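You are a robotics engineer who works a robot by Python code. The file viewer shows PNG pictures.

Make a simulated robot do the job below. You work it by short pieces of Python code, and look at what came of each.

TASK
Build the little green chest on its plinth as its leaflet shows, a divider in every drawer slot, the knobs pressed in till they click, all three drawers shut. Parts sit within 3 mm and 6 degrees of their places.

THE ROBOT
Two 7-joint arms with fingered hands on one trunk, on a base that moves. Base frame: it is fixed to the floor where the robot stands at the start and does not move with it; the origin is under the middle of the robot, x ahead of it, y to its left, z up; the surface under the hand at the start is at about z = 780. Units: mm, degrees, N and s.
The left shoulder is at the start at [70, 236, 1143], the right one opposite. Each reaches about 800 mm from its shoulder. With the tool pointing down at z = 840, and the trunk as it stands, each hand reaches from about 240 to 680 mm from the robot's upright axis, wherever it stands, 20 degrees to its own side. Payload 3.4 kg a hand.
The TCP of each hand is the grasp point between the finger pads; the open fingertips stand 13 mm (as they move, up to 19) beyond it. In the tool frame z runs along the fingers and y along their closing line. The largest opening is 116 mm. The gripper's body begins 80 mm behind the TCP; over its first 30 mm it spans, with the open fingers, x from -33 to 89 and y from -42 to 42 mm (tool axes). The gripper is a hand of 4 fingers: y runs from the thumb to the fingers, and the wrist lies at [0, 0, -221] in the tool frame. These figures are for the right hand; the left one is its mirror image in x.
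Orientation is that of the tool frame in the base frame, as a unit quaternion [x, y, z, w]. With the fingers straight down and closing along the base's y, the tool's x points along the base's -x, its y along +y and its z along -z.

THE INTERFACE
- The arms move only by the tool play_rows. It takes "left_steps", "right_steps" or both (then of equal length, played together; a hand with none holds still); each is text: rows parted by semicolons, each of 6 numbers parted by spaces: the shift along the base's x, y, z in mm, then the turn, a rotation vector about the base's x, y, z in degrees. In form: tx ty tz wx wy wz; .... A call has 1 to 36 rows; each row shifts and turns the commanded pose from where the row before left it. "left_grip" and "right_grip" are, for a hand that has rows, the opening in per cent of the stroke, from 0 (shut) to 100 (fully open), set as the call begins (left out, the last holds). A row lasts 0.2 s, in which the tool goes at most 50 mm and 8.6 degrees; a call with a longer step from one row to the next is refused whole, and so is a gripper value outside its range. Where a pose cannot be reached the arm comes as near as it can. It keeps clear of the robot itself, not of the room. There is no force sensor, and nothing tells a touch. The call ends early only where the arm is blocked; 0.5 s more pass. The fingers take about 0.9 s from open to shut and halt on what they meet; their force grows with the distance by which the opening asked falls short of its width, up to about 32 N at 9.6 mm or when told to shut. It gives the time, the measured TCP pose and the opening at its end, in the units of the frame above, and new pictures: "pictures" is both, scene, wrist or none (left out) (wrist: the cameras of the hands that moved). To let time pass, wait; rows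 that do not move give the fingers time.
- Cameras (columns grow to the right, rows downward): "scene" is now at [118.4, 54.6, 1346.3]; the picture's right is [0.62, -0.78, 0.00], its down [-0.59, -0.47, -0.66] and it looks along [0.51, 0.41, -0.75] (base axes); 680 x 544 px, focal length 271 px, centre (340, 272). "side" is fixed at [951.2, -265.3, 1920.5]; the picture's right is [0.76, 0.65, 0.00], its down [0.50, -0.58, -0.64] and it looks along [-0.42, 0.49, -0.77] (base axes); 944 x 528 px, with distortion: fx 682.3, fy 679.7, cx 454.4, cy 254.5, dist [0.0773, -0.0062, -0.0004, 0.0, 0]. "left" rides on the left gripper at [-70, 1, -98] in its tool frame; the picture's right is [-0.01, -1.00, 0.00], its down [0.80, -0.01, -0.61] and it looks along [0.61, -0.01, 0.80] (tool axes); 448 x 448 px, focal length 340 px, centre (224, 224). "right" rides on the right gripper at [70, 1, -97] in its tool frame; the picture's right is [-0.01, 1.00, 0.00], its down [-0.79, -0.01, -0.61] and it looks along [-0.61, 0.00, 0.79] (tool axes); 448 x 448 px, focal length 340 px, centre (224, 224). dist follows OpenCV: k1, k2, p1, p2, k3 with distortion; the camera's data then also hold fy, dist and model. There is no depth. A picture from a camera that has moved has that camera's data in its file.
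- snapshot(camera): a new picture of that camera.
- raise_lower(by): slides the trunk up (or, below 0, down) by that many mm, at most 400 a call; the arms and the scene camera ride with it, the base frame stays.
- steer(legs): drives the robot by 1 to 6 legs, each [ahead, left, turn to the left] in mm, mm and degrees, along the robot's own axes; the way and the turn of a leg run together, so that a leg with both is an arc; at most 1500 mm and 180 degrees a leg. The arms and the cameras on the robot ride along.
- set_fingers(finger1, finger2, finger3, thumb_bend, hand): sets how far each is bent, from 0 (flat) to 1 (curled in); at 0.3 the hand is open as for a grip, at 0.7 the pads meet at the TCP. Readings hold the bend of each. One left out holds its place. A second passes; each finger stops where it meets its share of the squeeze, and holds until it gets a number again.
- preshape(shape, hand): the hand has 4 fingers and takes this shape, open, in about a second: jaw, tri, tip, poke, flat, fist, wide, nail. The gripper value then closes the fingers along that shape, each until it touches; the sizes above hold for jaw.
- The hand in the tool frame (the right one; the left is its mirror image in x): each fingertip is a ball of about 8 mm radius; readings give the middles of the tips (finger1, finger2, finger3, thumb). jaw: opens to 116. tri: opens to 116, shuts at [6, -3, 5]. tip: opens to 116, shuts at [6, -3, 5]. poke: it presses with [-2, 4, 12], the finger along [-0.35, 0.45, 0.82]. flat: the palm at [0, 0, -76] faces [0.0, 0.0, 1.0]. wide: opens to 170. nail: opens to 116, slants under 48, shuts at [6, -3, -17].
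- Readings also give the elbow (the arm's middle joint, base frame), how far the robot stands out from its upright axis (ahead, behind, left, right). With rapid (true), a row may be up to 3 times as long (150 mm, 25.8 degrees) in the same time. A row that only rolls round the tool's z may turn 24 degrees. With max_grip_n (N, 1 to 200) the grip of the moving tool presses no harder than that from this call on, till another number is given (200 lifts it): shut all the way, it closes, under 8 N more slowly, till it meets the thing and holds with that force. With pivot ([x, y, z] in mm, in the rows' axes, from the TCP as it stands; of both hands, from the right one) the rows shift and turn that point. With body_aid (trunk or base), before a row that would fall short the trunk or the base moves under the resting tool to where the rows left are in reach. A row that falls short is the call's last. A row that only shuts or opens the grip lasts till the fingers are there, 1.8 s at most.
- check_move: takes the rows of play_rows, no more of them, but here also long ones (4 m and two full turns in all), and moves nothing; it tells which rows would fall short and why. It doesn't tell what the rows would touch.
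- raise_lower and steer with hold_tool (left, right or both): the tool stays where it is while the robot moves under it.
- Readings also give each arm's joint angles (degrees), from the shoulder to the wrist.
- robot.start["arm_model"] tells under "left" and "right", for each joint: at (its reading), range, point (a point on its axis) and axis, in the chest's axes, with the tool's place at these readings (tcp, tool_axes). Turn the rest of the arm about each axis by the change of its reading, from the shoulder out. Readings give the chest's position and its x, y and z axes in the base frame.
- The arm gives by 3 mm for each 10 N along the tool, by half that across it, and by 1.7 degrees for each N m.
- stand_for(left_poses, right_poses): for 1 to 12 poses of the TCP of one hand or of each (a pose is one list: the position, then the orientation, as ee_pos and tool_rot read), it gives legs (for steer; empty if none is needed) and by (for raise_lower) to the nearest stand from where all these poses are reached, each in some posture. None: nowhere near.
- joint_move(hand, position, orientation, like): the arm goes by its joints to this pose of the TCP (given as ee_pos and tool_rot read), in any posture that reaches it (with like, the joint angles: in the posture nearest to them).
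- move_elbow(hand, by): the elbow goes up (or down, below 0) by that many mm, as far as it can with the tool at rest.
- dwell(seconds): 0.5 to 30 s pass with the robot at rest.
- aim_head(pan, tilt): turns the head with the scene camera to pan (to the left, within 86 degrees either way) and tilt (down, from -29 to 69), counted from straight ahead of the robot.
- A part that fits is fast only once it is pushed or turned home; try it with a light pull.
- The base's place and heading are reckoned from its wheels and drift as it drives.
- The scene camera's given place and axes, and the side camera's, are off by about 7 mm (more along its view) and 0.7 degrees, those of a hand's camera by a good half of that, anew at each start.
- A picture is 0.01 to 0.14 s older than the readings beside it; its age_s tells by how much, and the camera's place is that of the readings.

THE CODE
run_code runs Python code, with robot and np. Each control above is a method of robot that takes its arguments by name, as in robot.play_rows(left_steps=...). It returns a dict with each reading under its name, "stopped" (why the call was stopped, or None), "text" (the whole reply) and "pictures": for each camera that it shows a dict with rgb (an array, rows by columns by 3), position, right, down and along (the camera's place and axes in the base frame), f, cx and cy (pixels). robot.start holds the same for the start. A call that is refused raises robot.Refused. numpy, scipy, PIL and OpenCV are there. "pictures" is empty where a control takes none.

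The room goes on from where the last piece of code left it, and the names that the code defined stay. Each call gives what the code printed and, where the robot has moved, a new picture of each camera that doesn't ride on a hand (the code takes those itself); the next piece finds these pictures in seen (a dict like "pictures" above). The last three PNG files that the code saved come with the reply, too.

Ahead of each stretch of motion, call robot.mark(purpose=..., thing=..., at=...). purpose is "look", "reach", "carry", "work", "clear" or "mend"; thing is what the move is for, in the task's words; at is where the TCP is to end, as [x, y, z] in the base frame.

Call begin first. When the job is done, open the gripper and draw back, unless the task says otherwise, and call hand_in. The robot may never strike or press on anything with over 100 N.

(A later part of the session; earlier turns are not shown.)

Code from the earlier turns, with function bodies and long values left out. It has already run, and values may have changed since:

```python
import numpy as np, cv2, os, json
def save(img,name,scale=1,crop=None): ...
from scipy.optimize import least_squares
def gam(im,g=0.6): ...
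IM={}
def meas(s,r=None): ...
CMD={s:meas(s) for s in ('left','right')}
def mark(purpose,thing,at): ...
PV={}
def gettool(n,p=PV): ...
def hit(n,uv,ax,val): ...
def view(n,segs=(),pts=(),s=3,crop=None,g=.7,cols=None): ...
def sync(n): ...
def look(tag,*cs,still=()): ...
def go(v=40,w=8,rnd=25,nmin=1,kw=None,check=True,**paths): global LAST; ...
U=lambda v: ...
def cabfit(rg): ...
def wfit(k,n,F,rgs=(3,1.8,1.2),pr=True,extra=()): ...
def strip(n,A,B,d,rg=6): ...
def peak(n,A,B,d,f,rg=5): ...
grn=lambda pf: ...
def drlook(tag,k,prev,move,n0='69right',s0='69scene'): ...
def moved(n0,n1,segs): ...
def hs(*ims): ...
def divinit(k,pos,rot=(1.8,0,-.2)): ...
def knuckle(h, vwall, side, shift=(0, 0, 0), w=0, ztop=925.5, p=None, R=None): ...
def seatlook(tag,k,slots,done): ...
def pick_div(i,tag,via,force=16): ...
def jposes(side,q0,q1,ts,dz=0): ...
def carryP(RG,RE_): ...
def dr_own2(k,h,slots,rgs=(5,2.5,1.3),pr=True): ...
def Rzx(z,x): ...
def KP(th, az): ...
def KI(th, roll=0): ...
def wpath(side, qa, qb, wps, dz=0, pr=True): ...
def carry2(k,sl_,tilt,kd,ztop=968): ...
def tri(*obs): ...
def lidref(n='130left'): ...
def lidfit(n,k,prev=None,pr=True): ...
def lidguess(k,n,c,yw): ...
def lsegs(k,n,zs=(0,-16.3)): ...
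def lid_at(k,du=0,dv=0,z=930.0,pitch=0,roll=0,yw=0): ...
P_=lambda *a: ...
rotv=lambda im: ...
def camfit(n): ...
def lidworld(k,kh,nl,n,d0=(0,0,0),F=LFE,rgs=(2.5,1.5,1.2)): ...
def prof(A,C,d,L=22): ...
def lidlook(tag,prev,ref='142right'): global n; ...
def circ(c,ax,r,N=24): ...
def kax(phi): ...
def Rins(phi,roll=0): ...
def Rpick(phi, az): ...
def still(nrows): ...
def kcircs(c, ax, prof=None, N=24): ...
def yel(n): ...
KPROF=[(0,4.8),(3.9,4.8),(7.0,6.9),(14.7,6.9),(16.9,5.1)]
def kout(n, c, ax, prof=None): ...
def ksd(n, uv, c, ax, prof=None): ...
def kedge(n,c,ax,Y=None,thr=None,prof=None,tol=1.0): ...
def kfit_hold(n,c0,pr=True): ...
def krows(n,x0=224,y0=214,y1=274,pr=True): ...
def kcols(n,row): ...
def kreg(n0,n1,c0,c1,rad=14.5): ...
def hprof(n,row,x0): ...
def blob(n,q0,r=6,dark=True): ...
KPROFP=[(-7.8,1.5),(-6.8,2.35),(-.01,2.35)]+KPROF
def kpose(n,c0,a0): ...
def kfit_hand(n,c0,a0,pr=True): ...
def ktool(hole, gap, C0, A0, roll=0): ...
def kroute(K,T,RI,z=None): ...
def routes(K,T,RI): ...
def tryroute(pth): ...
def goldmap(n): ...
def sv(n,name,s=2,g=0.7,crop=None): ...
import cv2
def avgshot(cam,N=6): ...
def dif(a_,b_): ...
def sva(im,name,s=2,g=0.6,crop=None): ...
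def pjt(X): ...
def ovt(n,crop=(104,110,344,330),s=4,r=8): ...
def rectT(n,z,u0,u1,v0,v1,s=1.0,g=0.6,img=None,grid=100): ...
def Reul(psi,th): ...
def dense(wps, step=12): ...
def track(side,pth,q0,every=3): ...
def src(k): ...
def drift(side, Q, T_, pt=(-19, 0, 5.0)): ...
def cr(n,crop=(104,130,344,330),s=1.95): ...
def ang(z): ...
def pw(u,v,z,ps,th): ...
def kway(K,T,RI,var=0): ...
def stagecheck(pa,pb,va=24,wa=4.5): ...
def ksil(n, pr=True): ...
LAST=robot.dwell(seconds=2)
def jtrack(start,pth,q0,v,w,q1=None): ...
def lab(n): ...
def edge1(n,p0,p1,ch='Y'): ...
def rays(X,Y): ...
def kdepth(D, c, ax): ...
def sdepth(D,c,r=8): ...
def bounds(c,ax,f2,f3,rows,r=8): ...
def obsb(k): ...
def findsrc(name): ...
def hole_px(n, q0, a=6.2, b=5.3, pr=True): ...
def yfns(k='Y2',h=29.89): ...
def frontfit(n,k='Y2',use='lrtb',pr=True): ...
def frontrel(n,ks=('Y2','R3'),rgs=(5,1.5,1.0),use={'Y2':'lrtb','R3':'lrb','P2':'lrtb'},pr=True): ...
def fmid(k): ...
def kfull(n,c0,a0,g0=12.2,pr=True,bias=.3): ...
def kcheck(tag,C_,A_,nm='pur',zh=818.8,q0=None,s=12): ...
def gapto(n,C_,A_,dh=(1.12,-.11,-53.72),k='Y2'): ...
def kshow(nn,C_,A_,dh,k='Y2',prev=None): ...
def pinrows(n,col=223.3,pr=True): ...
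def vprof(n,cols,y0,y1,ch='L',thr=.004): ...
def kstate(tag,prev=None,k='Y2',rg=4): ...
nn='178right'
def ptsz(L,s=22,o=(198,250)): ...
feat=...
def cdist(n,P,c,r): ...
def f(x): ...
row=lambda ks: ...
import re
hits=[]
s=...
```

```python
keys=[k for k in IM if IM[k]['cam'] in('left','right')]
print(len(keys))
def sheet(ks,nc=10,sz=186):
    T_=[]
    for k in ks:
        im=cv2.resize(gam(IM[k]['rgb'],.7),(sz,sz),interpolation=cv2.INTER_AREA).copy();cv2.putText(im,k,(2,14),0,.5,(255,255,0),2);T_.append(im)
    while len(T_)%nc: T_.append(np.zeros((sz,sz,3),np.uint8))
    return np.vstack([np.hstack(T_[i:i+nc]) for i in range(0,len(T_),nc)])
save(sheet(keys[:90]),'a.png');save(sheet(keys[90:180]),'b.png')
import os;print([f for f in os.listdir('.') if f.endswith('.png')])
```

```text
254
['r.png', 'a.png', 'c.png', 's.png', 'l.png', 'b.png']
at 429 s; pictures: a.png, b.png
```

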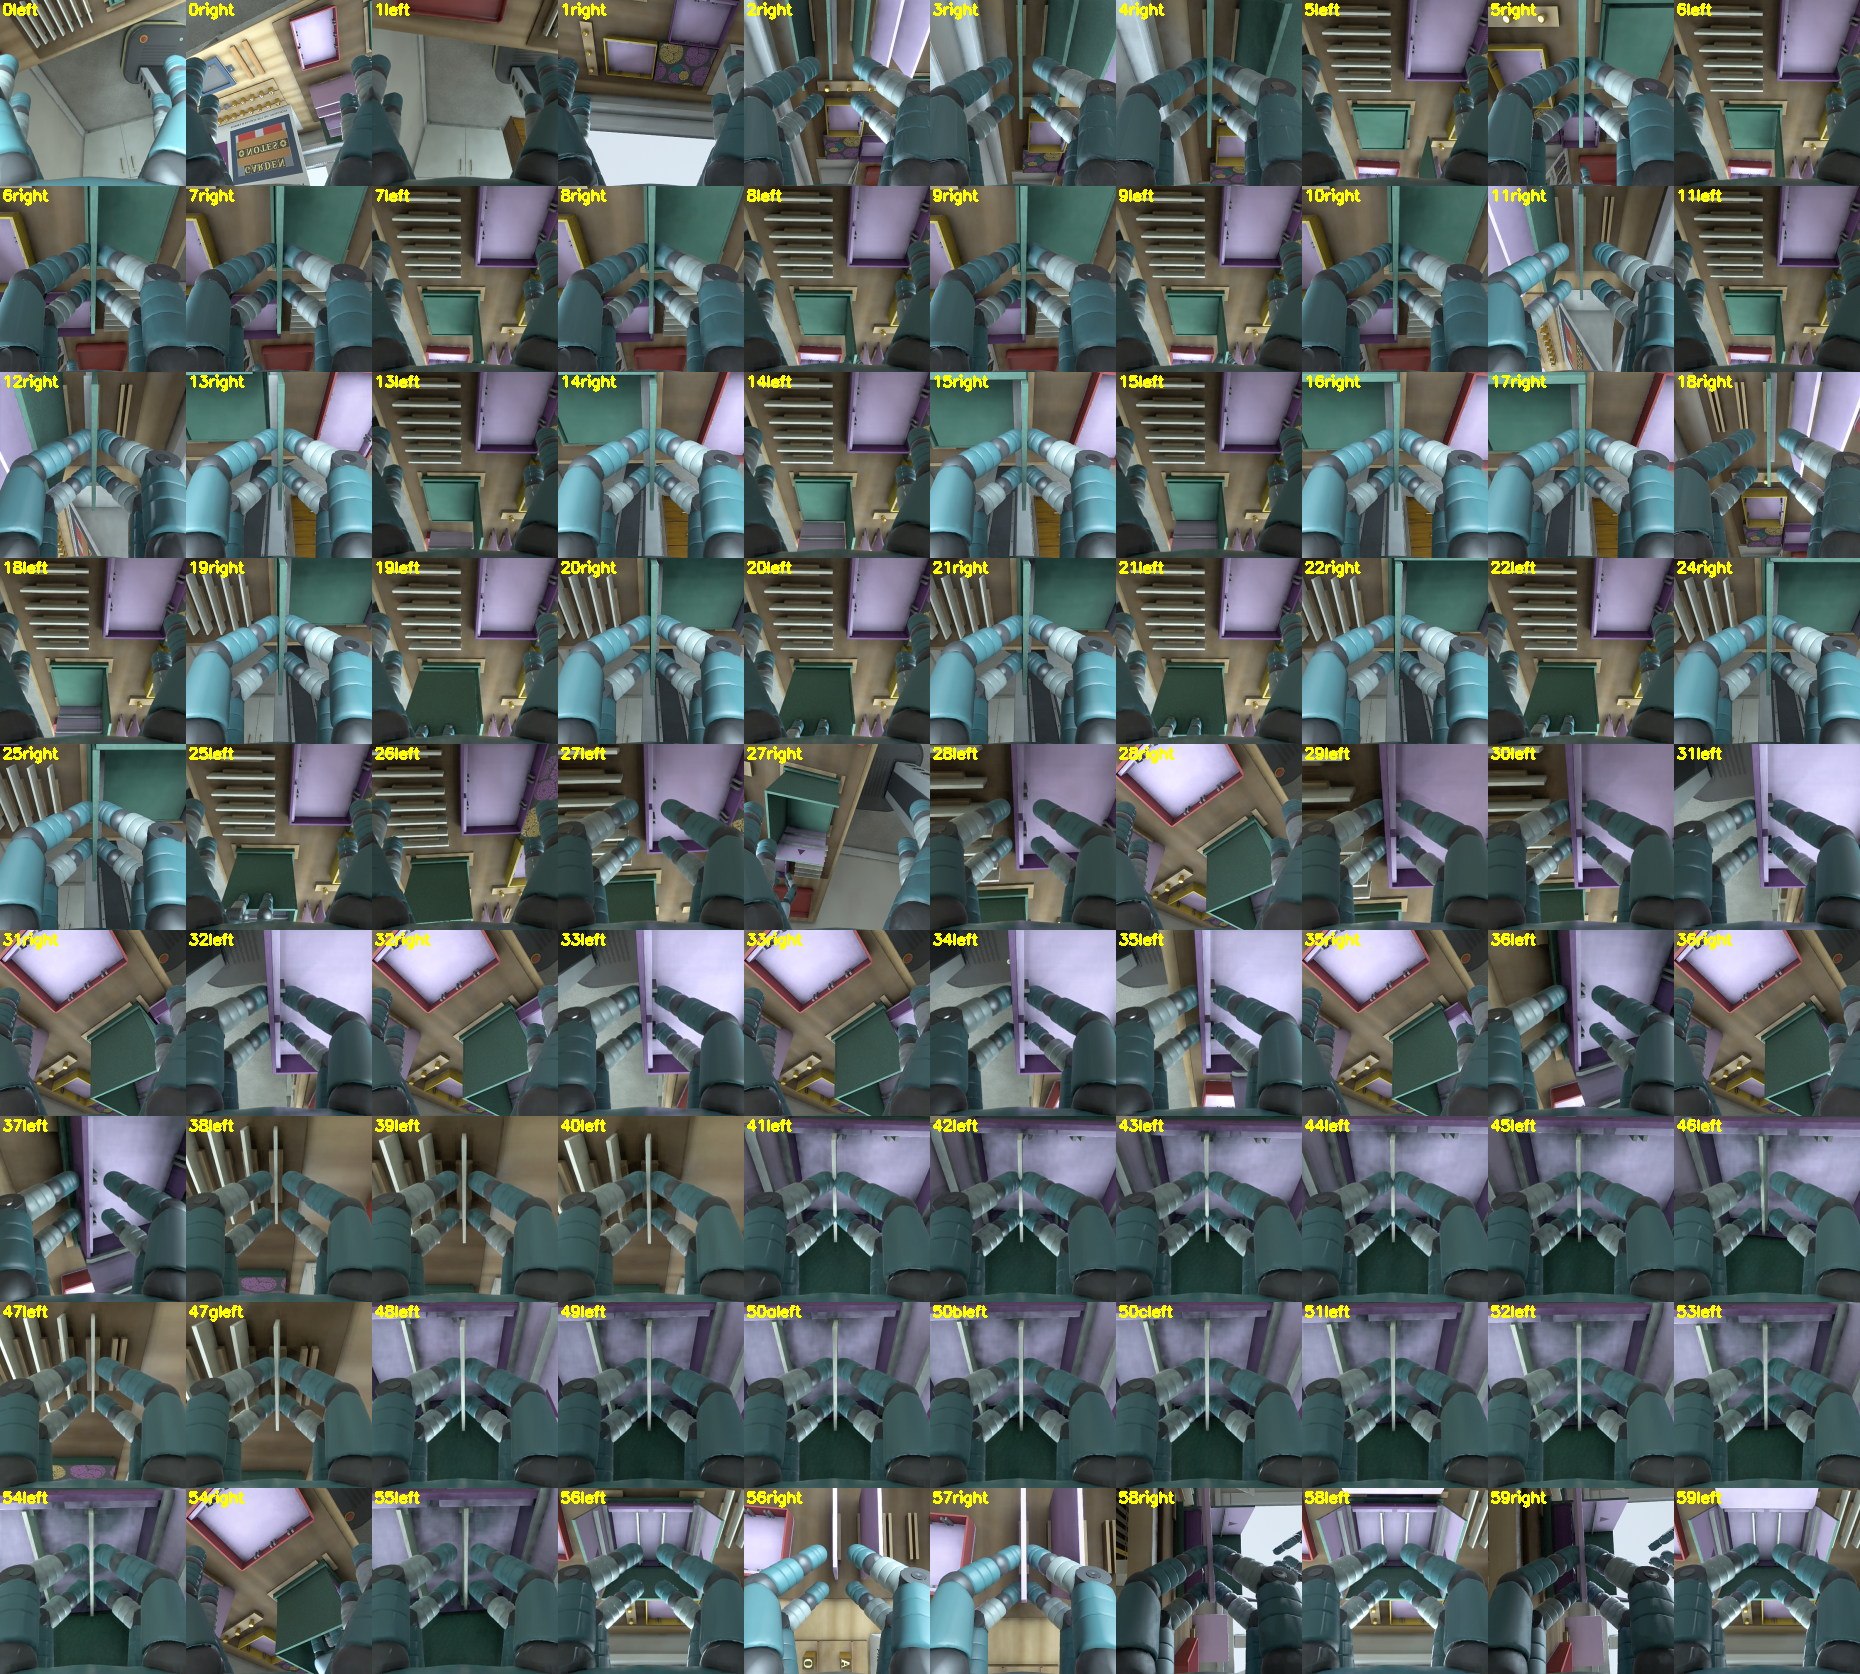

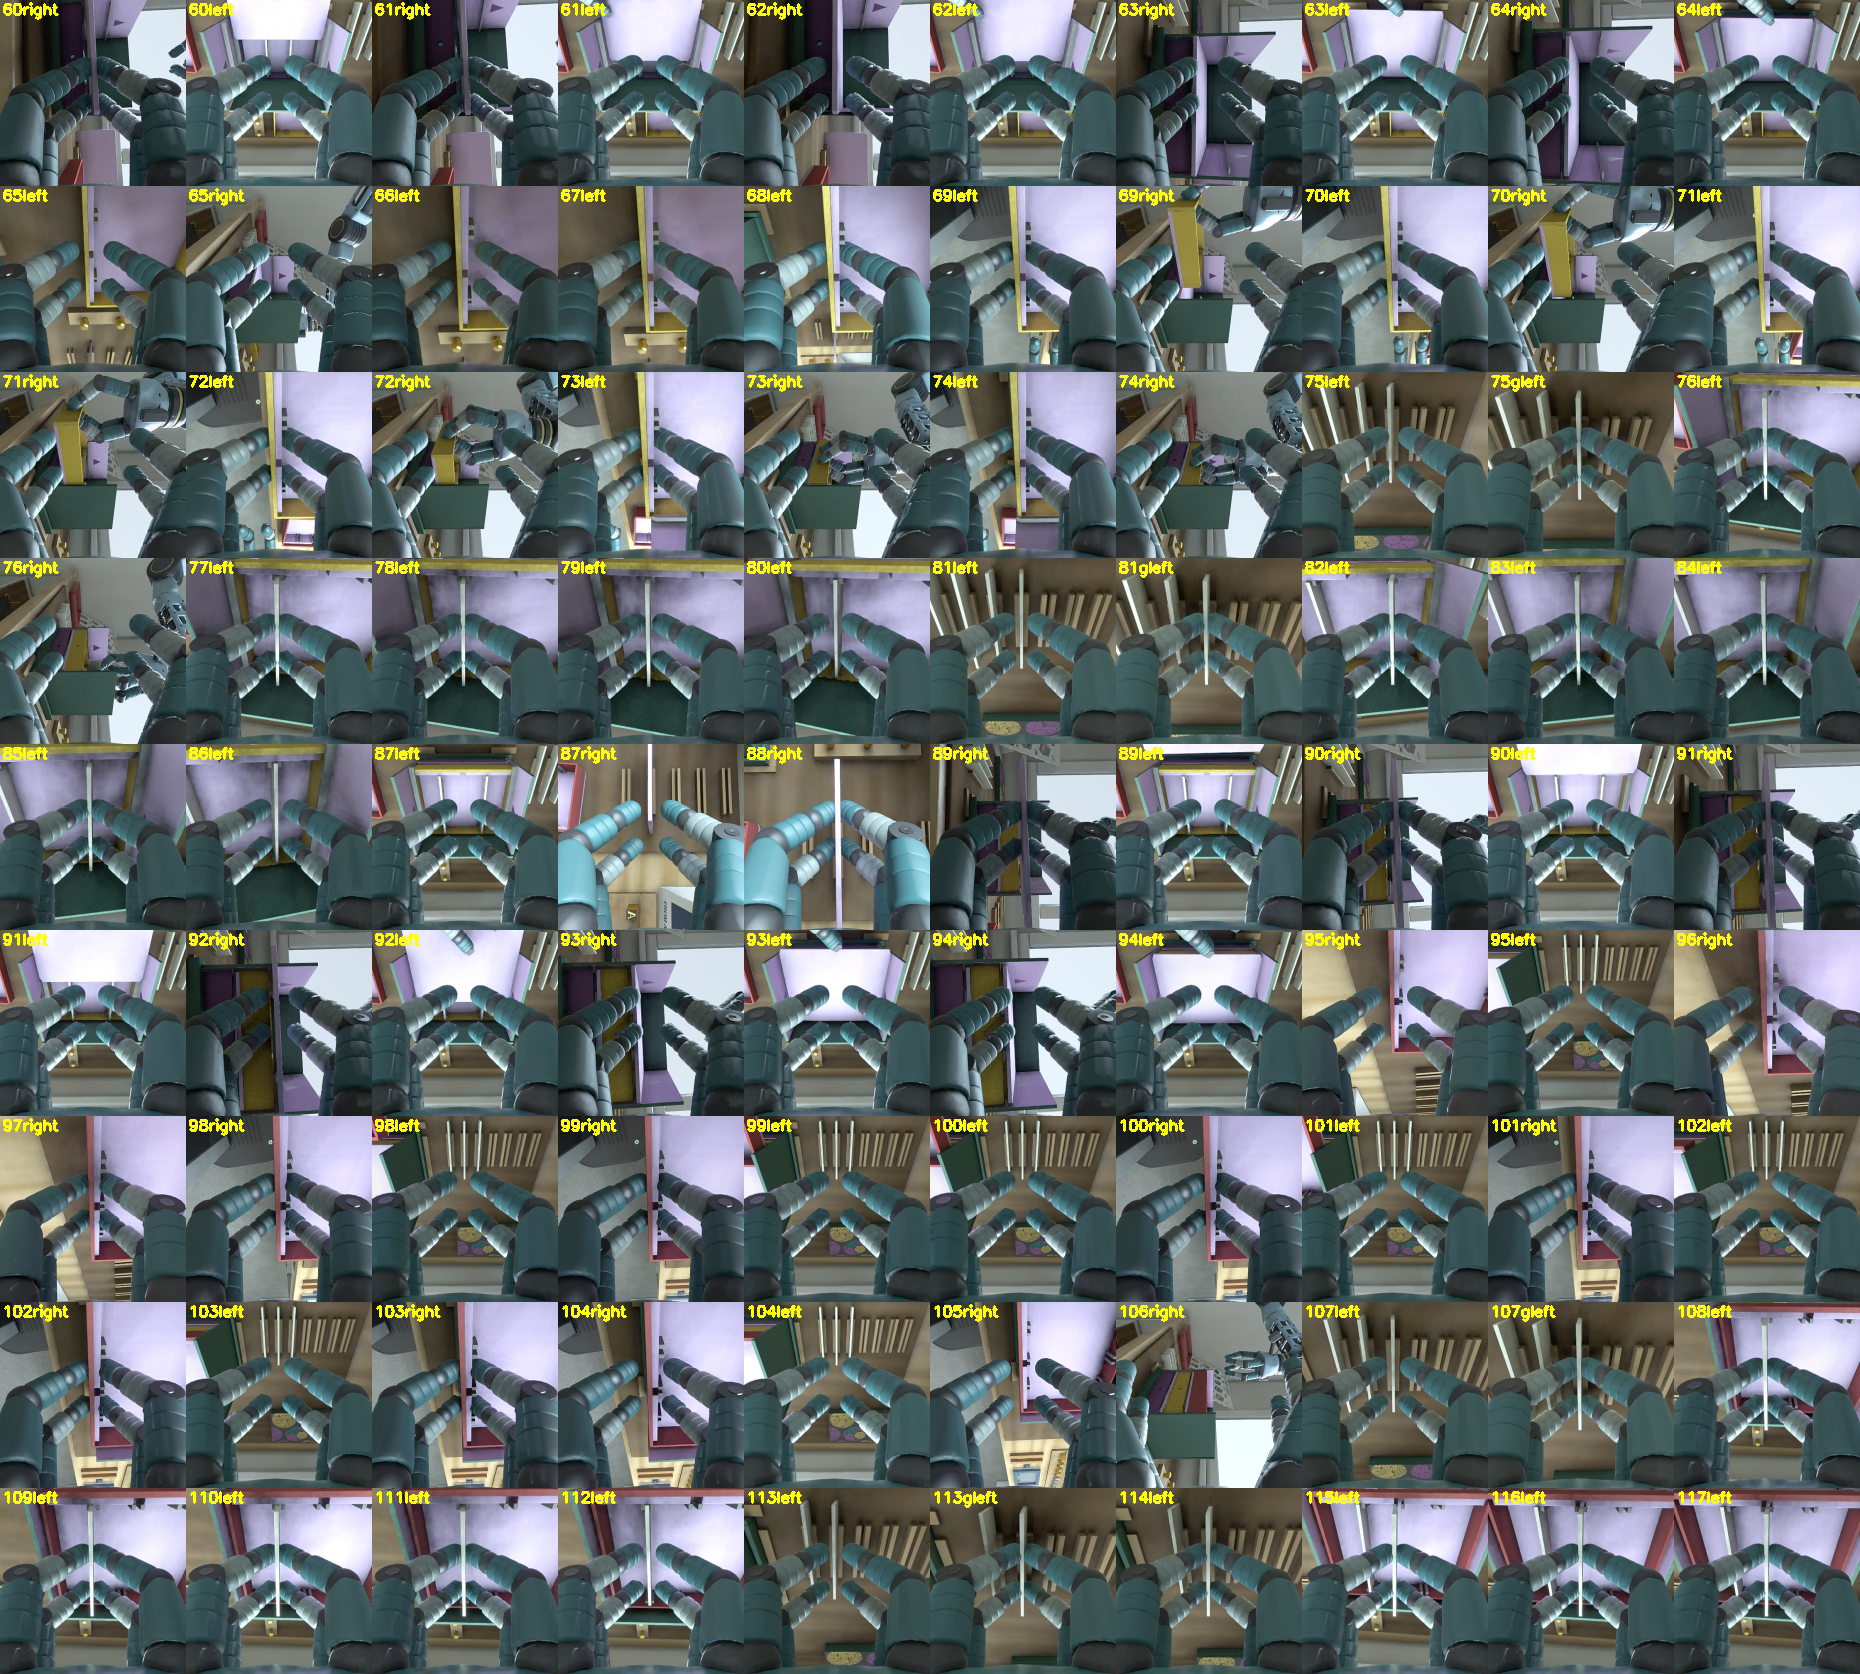

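```python
save(np.vstack([hs(view('95right',s=3,crop=(120,0,420,300)),view('65left',s=3,crop=(120,0,420,300))),hs(view('27left',s=3,crop=(100,0,400,300)),view('37left',s=3,crop=(100,0,400,300)))]),'a.png')
save(np.vstack([view(k,s=6,crop=(70,0,380,100),g=.6) for k in ('108left','112left','87left')]),'b.png')
print([k for k in IM if IM[k]['cam'] not in('left','right')])
```

```text
['0scene', '0side', '1side', '1scene', '2side', '2scene', '3scene', '3side', '4scene', '4side', '5side', '5scene', '6scene', '11scene', '11side', '13scene', '14scene', '18scene', '19scene', '22scene', '26scene', '26side', '27scene', '28scene', '30side', '30scene', '31scene', '31side', '32scene', '33scene', '35scene', '36scene', '55scene', '55side', '56scene', '56side', '57scene', '58scene', '68side', '69scene', '70scene', '71scene', '72scene', '73scene', '88scene', '89scene', '94side', '94scene', '97side', '97scene', '98scene', '98side', '99scene', '100scene', '100side', '101scene', '102scene', '103scene', '106scene', '127scene', '127side', '128scene', '128side', '132scene', '134scene', '134side', '142scene', '142side', '143scene', '144scene', '145scene', '146scene', '146side', '153scene', '153side', '154scene', '154side', '161scene', '178scene', '178side', '179scene', '179side']
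at 429 s; pictures: a.png, b.png
```

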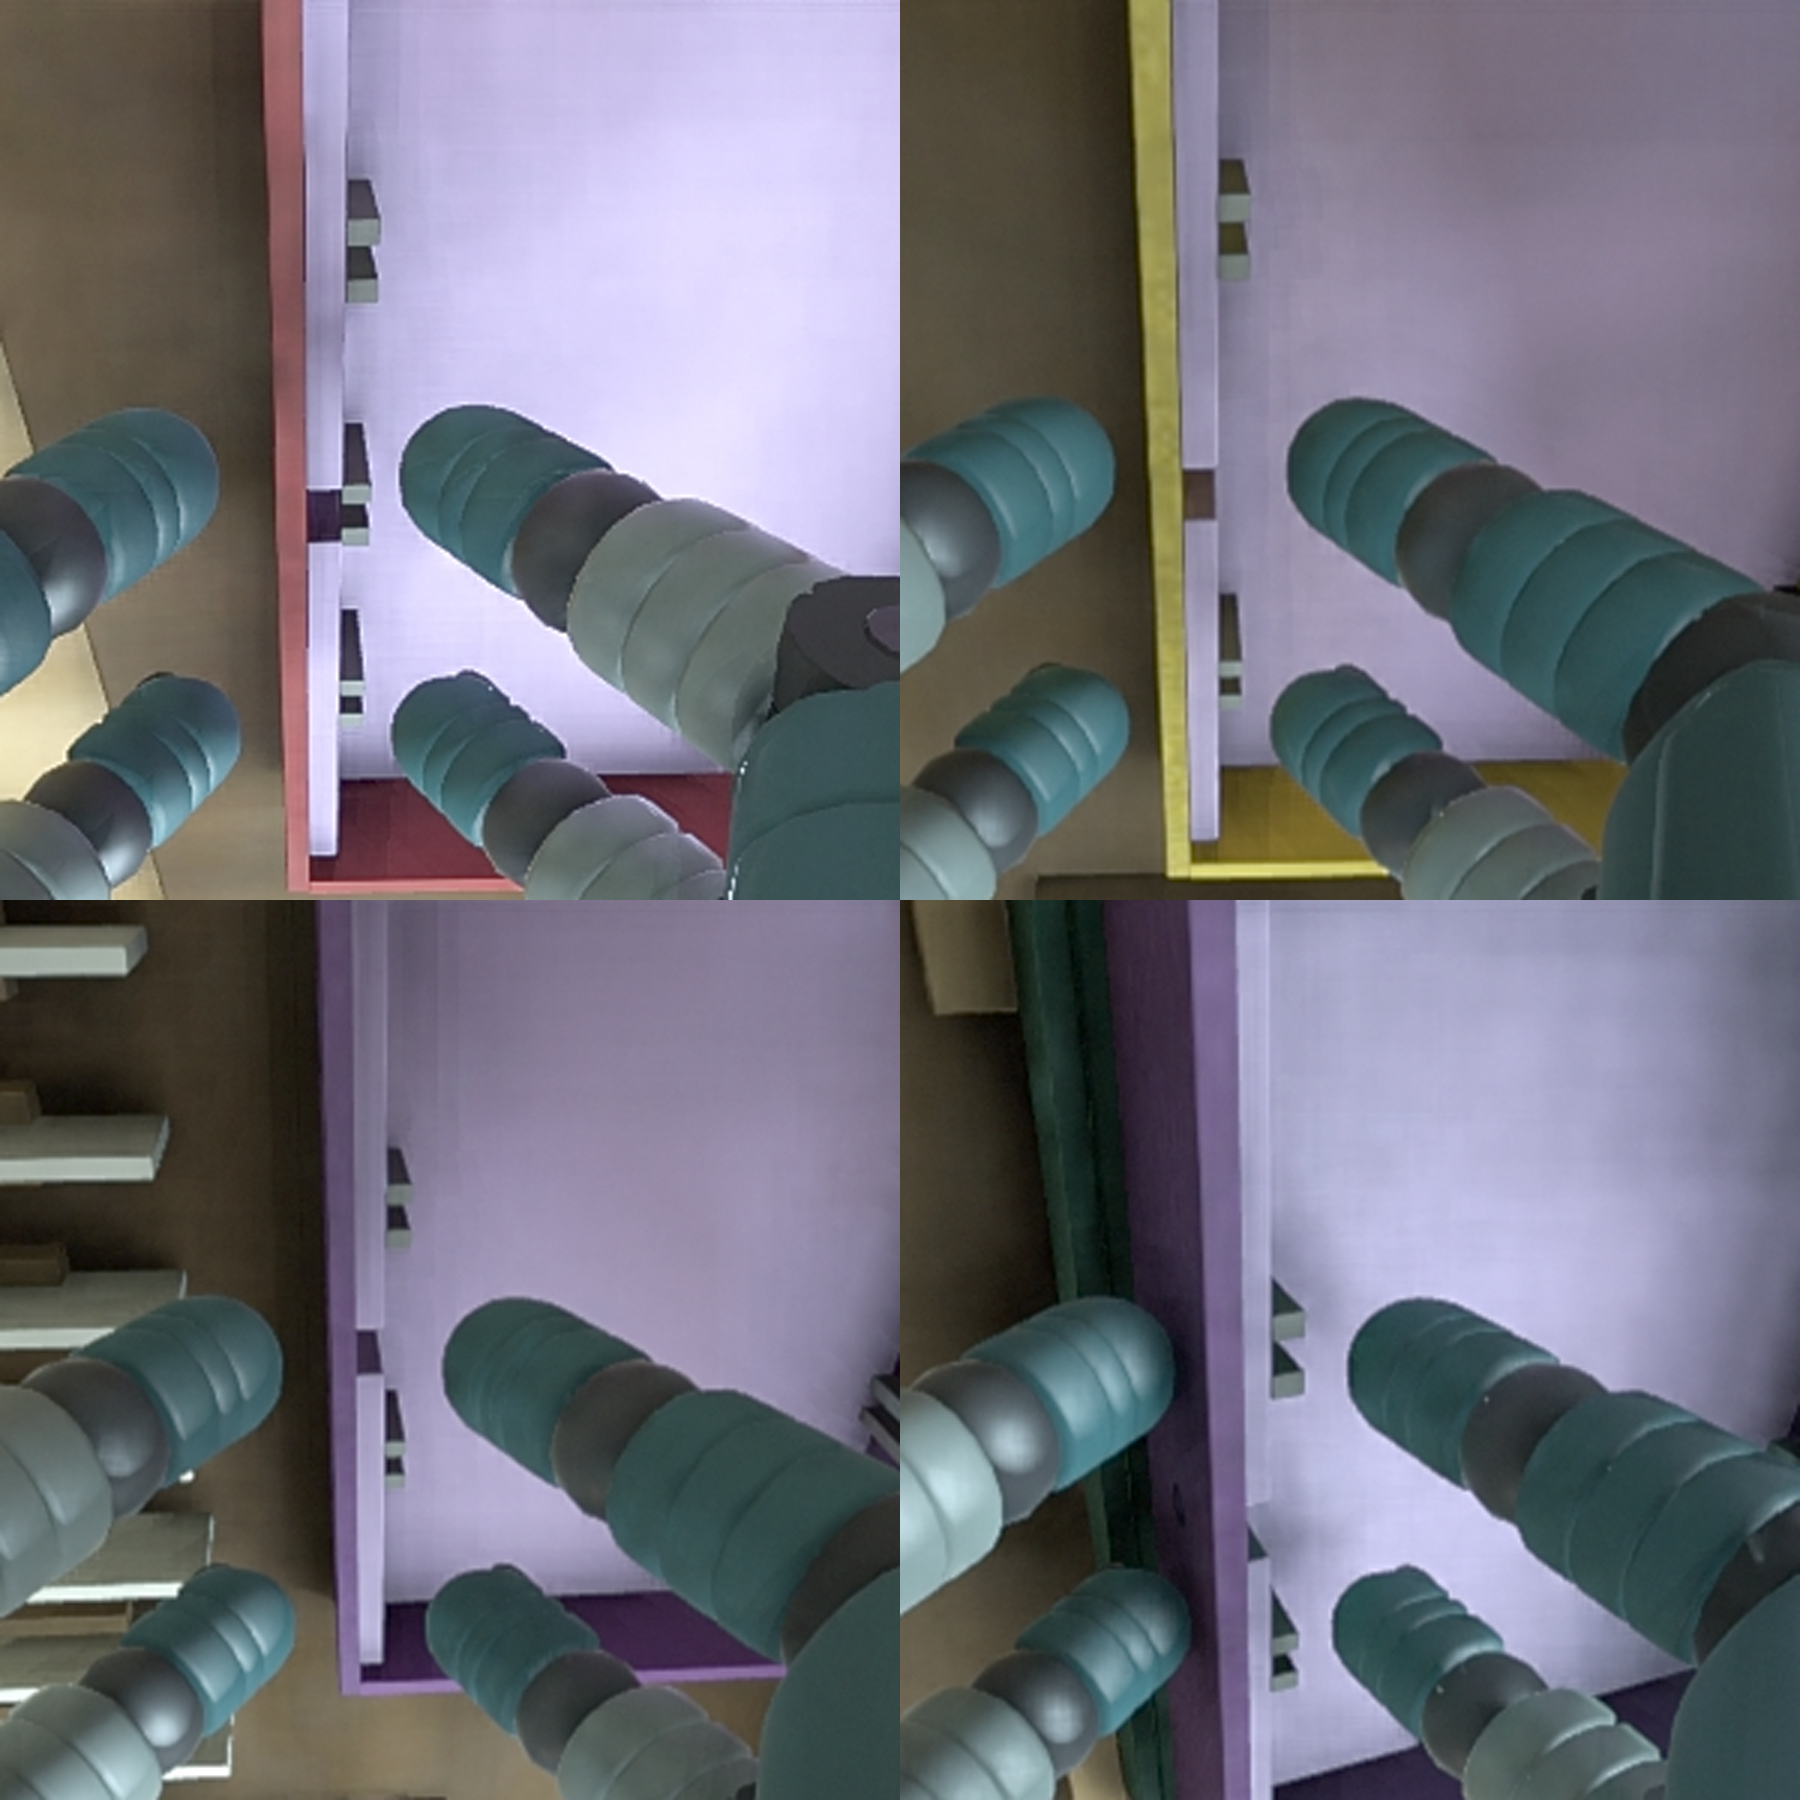

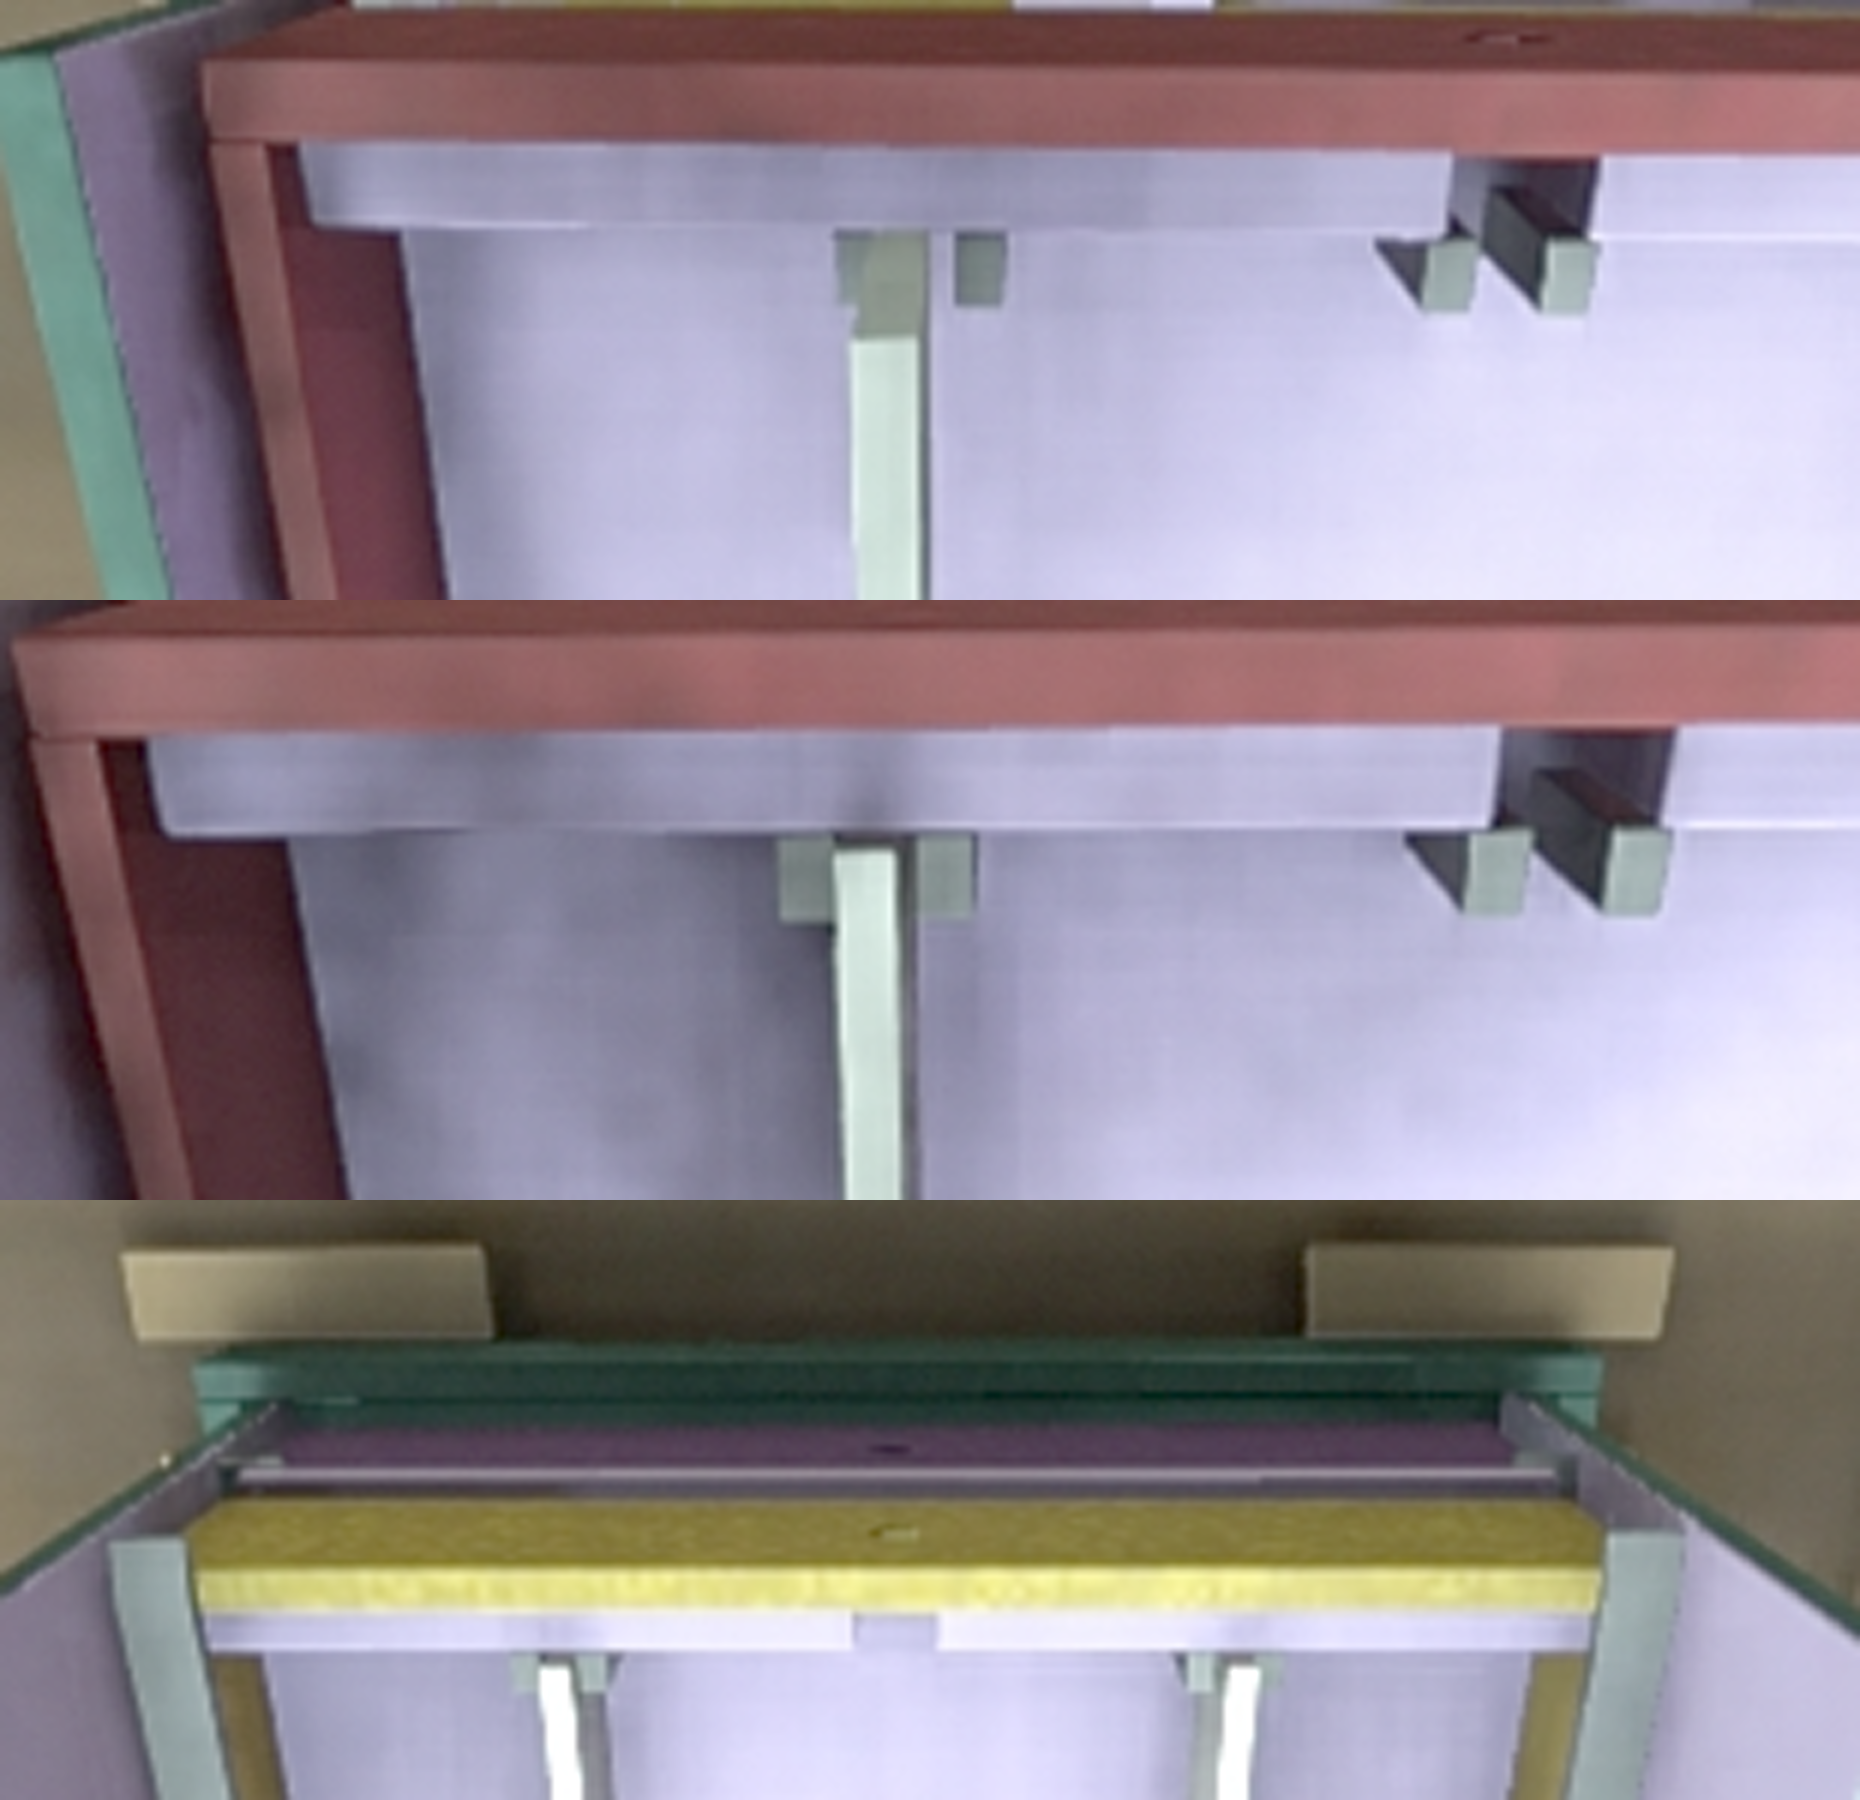

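```python
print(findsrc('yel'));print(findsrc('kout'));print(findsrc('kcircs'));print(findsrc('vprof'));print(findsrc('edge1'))
def avglook(tag,cam='right',N=5):
    look(tag,cam);n=tag+cam
    A_=avgshot(cam,N);IM[n]['rgb']=np.clip(np.mean(A_+[IM[n]['rgb'].astype(np.float32)],0)+.5,0,255).astype(np.uint8);return n
nn=avglook('180')
print(gettool(nn)[0])
frontrel(nn,ks=('Y2','R3'),rgs=(3,1.2,1))
save(view(nn,s=10,crop=(160,240,290,330),g=.45),'a.png')
print(vprof(nn,np.arange(196,204),268,300,thr=.01));print(vprof(nn,np.arange(244,252),268,300,thr=.01));print(vprof(nn,np.arange(200,250),375,410,thr=.01))
```

```text
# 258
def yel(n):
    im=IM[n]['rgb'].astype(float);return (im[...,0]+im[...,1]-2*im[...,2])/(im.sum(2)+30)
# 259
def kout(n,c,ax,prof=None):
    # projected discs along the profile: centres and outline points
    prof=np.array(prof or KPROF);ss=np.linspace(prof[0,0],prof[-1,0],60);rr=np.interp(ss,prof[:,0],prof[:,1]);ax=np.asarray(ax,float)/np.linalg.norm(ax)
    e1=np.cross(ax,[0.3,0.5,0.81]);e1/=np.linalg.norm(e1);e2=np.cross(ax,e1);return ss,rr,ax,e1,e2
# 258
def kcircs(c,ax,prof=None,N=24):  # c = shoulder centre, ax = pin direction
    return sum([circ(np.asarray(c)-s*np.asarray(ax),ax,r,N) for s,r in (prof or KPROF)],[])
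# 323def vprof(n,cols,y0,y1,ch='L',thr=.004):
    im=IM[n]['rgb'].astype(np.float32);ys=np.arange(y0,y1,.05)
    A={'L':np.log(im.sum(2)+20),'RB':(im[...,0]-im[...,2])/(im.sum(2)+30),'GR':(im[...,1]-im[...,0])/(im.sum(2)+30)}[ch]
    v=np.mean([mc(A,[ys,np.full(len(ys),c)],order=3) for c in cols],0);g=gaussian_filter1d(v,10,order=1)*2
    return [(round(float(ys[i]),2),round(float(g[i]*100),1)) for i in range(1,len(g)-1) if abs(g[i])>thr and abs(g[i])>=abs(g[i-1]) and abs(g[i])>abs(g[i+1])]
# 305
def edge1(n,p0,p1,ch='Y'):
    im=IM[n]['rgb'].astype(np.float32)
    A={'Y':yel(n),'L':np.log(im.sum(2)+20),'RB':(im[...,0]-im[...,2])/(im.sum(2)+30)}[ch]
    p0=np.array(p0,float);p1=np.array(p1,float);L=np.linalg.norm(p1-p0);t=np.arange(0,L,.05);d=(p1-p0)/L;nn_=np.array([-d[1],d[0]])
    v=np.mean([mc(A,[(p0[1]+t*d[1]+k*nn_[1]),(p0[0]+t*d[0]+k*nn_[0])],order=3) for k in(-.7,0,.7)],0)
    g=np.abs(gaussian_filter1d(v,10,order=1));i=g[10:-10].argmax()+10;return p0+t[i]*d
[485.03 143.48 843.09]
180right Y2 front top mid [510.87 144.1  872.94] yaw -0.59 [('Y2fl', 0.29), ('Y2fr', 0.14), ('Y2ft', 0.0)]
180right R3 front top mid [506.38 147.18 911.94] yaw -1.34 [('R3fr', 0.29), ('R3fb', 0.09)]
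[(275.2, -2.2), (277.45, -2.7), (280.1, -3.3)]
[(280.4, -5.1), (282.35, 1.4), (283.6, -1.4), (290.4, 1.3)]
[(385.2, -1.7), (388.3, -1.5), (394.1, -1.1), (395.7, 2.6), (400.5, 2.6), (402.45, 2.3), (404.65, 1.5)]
at 429 s; pictures: a.png
```

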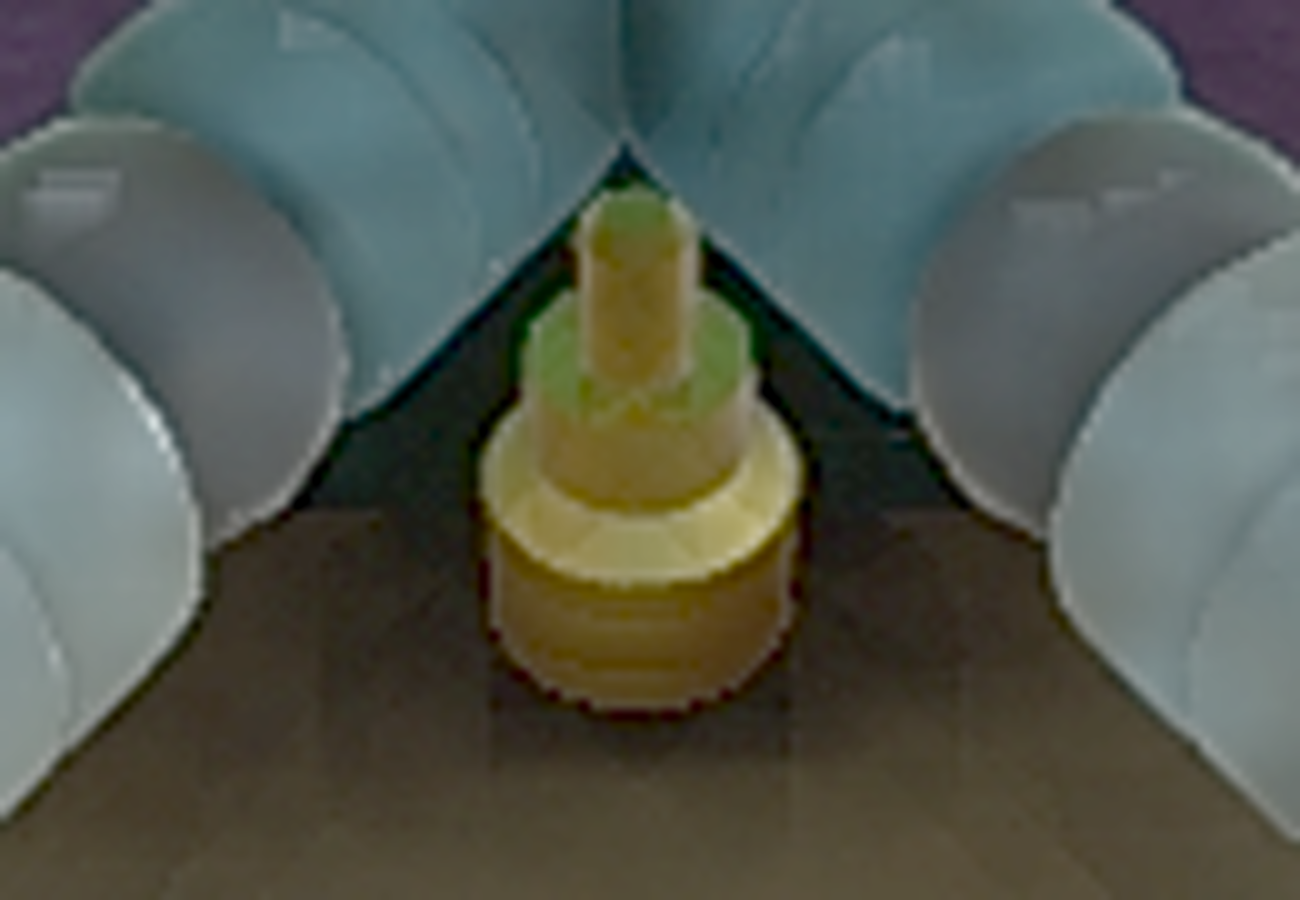

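```python
foot=hit(nn,(248,290.4),'u',503.5);print('foot',foot.round(2),'mat edge top',[hit(nn,(225,r_),'z',foot[2]).round(1) for r_ in (385.2,388.3)])
def kfit_gen(n,c0,ax,free=(0,1),prof=KPROFP,mask=None,tols=(2.5,1.0,.7),pr=True,thr=None):
    c=np.array(c0,float)
    for tol in tols:
        P=kedge(n,c,ax,prof=prof,tol=tol,thr=thr)
        if mask is not None: P=P[mask(P)]
        def mk(x): c_=c.copy();c_[list(free)]=x;return c_
        s=least_squares(lambda x:ksd(n,P,mk(x),ax,prof)+.1,c[list(free)],loss='soft_l1',f_scale=.15);c=mk(s.x)
    if pr: print(n,'shoulder',c.round(2),len(P),'res',np.mean(s.fun).round(2),np.std(s.fun).round(2))
    return c
for zm in (787,788,789):
    c0=hit(nn,(223.5,274.8),'z',zm+16.9);print(c0.round(2),'front of taper',hit(nn,(223.8,297.9),'z',zm+9.9).round(2),'plinth u',hit(nn,(248,290.4),'z',zm).round(2));c=kfit_gen(nn,c0,[0,0,1])
c0=hit(nn,(223.5,274.8),'z',foot[2]+16.9);cK=kfit_gen(nn,c0,[0,0,1])
save(view(nn,kcircs(cK,[0,0,1],prof=KPROFP),s=10,crop=(160,240,290,330),g=.45),'a.png')
```

```text
foot [503.5  131.83 788.26] mat edge top [array([455.3, 143.4, 788.3]), array([454.2, 143.4, 788.3])]
[497.51 143.54 803.9 ] front of taper [490.37 143.53 796.9 ] plinth u [504.77 131.7  787.  ]
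180right shoulder [497.27 143.71 803.9 ] 207 res 0.02 0.22
[496.4  143.54 804.9 ] front of taper [489.4  143.52 797.9 ] plinth u [503.76 131.8  788.  ]
180right shoulder [496.29 143.7  804.9 ] 208 res -0.04 0.23
[495.29 143.53 805.9 ] front of taper [488.43 143.52 798.9 ] plinth u [502.75 131.9  789.  ]
180right shoulder [495.32 143.68 805.9 ] 206 res -0.1 0.23
180right shoulder [496.04 143.69 805.16] 208 res -0.05 0.23
at 429 s; pictures: a.png
```

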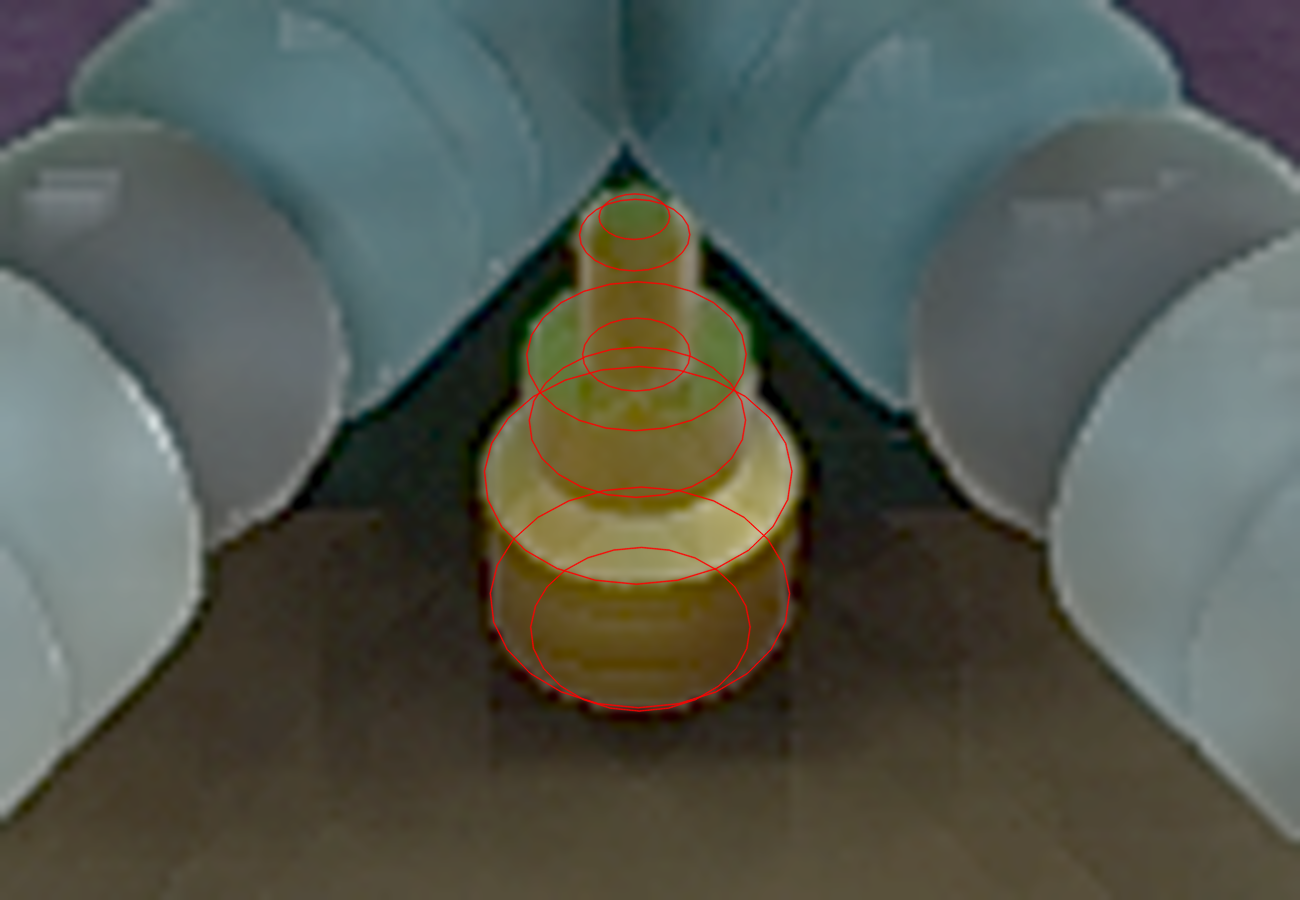

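```python
MATZ=788.3
def Rh(th,psi=None): return Reul(PV['flo.y'] if psi is None else psi,th)
def pp(u,v,z,th,psi=None,pin=(-19,0,4.7)): R_=Rh(th,psi); return (P_(u,v,z)-R_.apply(pin),R_)
def pinch(n=None):
    p,R=gettool(n);return p+R@np.array([-19,0,4.7])
print(PV['flo.y'],pinch(nn),CMD['right'][0]+CMD['right'][1].apply([-19,0,4.7]))
def fing(**kw):
    global LAST
    LAST=robot.set_fingers(hand='right',**kw);print(LAST['right_width'],LAST['right_bend'],LAST['right_fingertips'],LAST['stopped']);return LAST
sync(nn)
mark('mend','knob',pp(494,143.7,797,8)[0])
fing(finger1=.15,finger2=.62,finger3=.62,thumb_bend=.15)
go(right=[pp(489,143.7,823,8)],v=10,w=4,kw=dict(max_grip_n=7))
print(LAST['right_width'],LAST['right_bend'],LAST['right_fingertips'])
look('181','right');nn='181right';print(pinch(nn))
save(view(nn,kcircs(cK,[0,0,1],prof=KPROFP),s=3,g=.55),'a.png')
```

```text
-0.7299255574381746 [491.17 143.41 824.5 ] [490.84 142.84 825.56]
131.5 [0.29, 0.62, 0.62, 0.15] [[18.5, 67.2, 3.4], [-18.8, 19.9, 5.4], [-19.6, -20.0, 5.2], [17.7, -80.6, -2.1]] None
right [487.8 145.1 843.4] err [0.8 1.4 0.9] rot [-0.2 -0.4 -0. ] w 144.0 q [ -7  23 -86 113  92  94   1] 
144.0 [0.15, 0.62, 0.62, 0.15] [[19.3, 79.6, -2.0], [-18.8, 19.9, 5.4], [-19.6, -20.0, 5.2], [17.7, -80.6, -2.1]]
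[489.87 144.92 823.43]
at 433 s; pictures: scene, side, a.png
```

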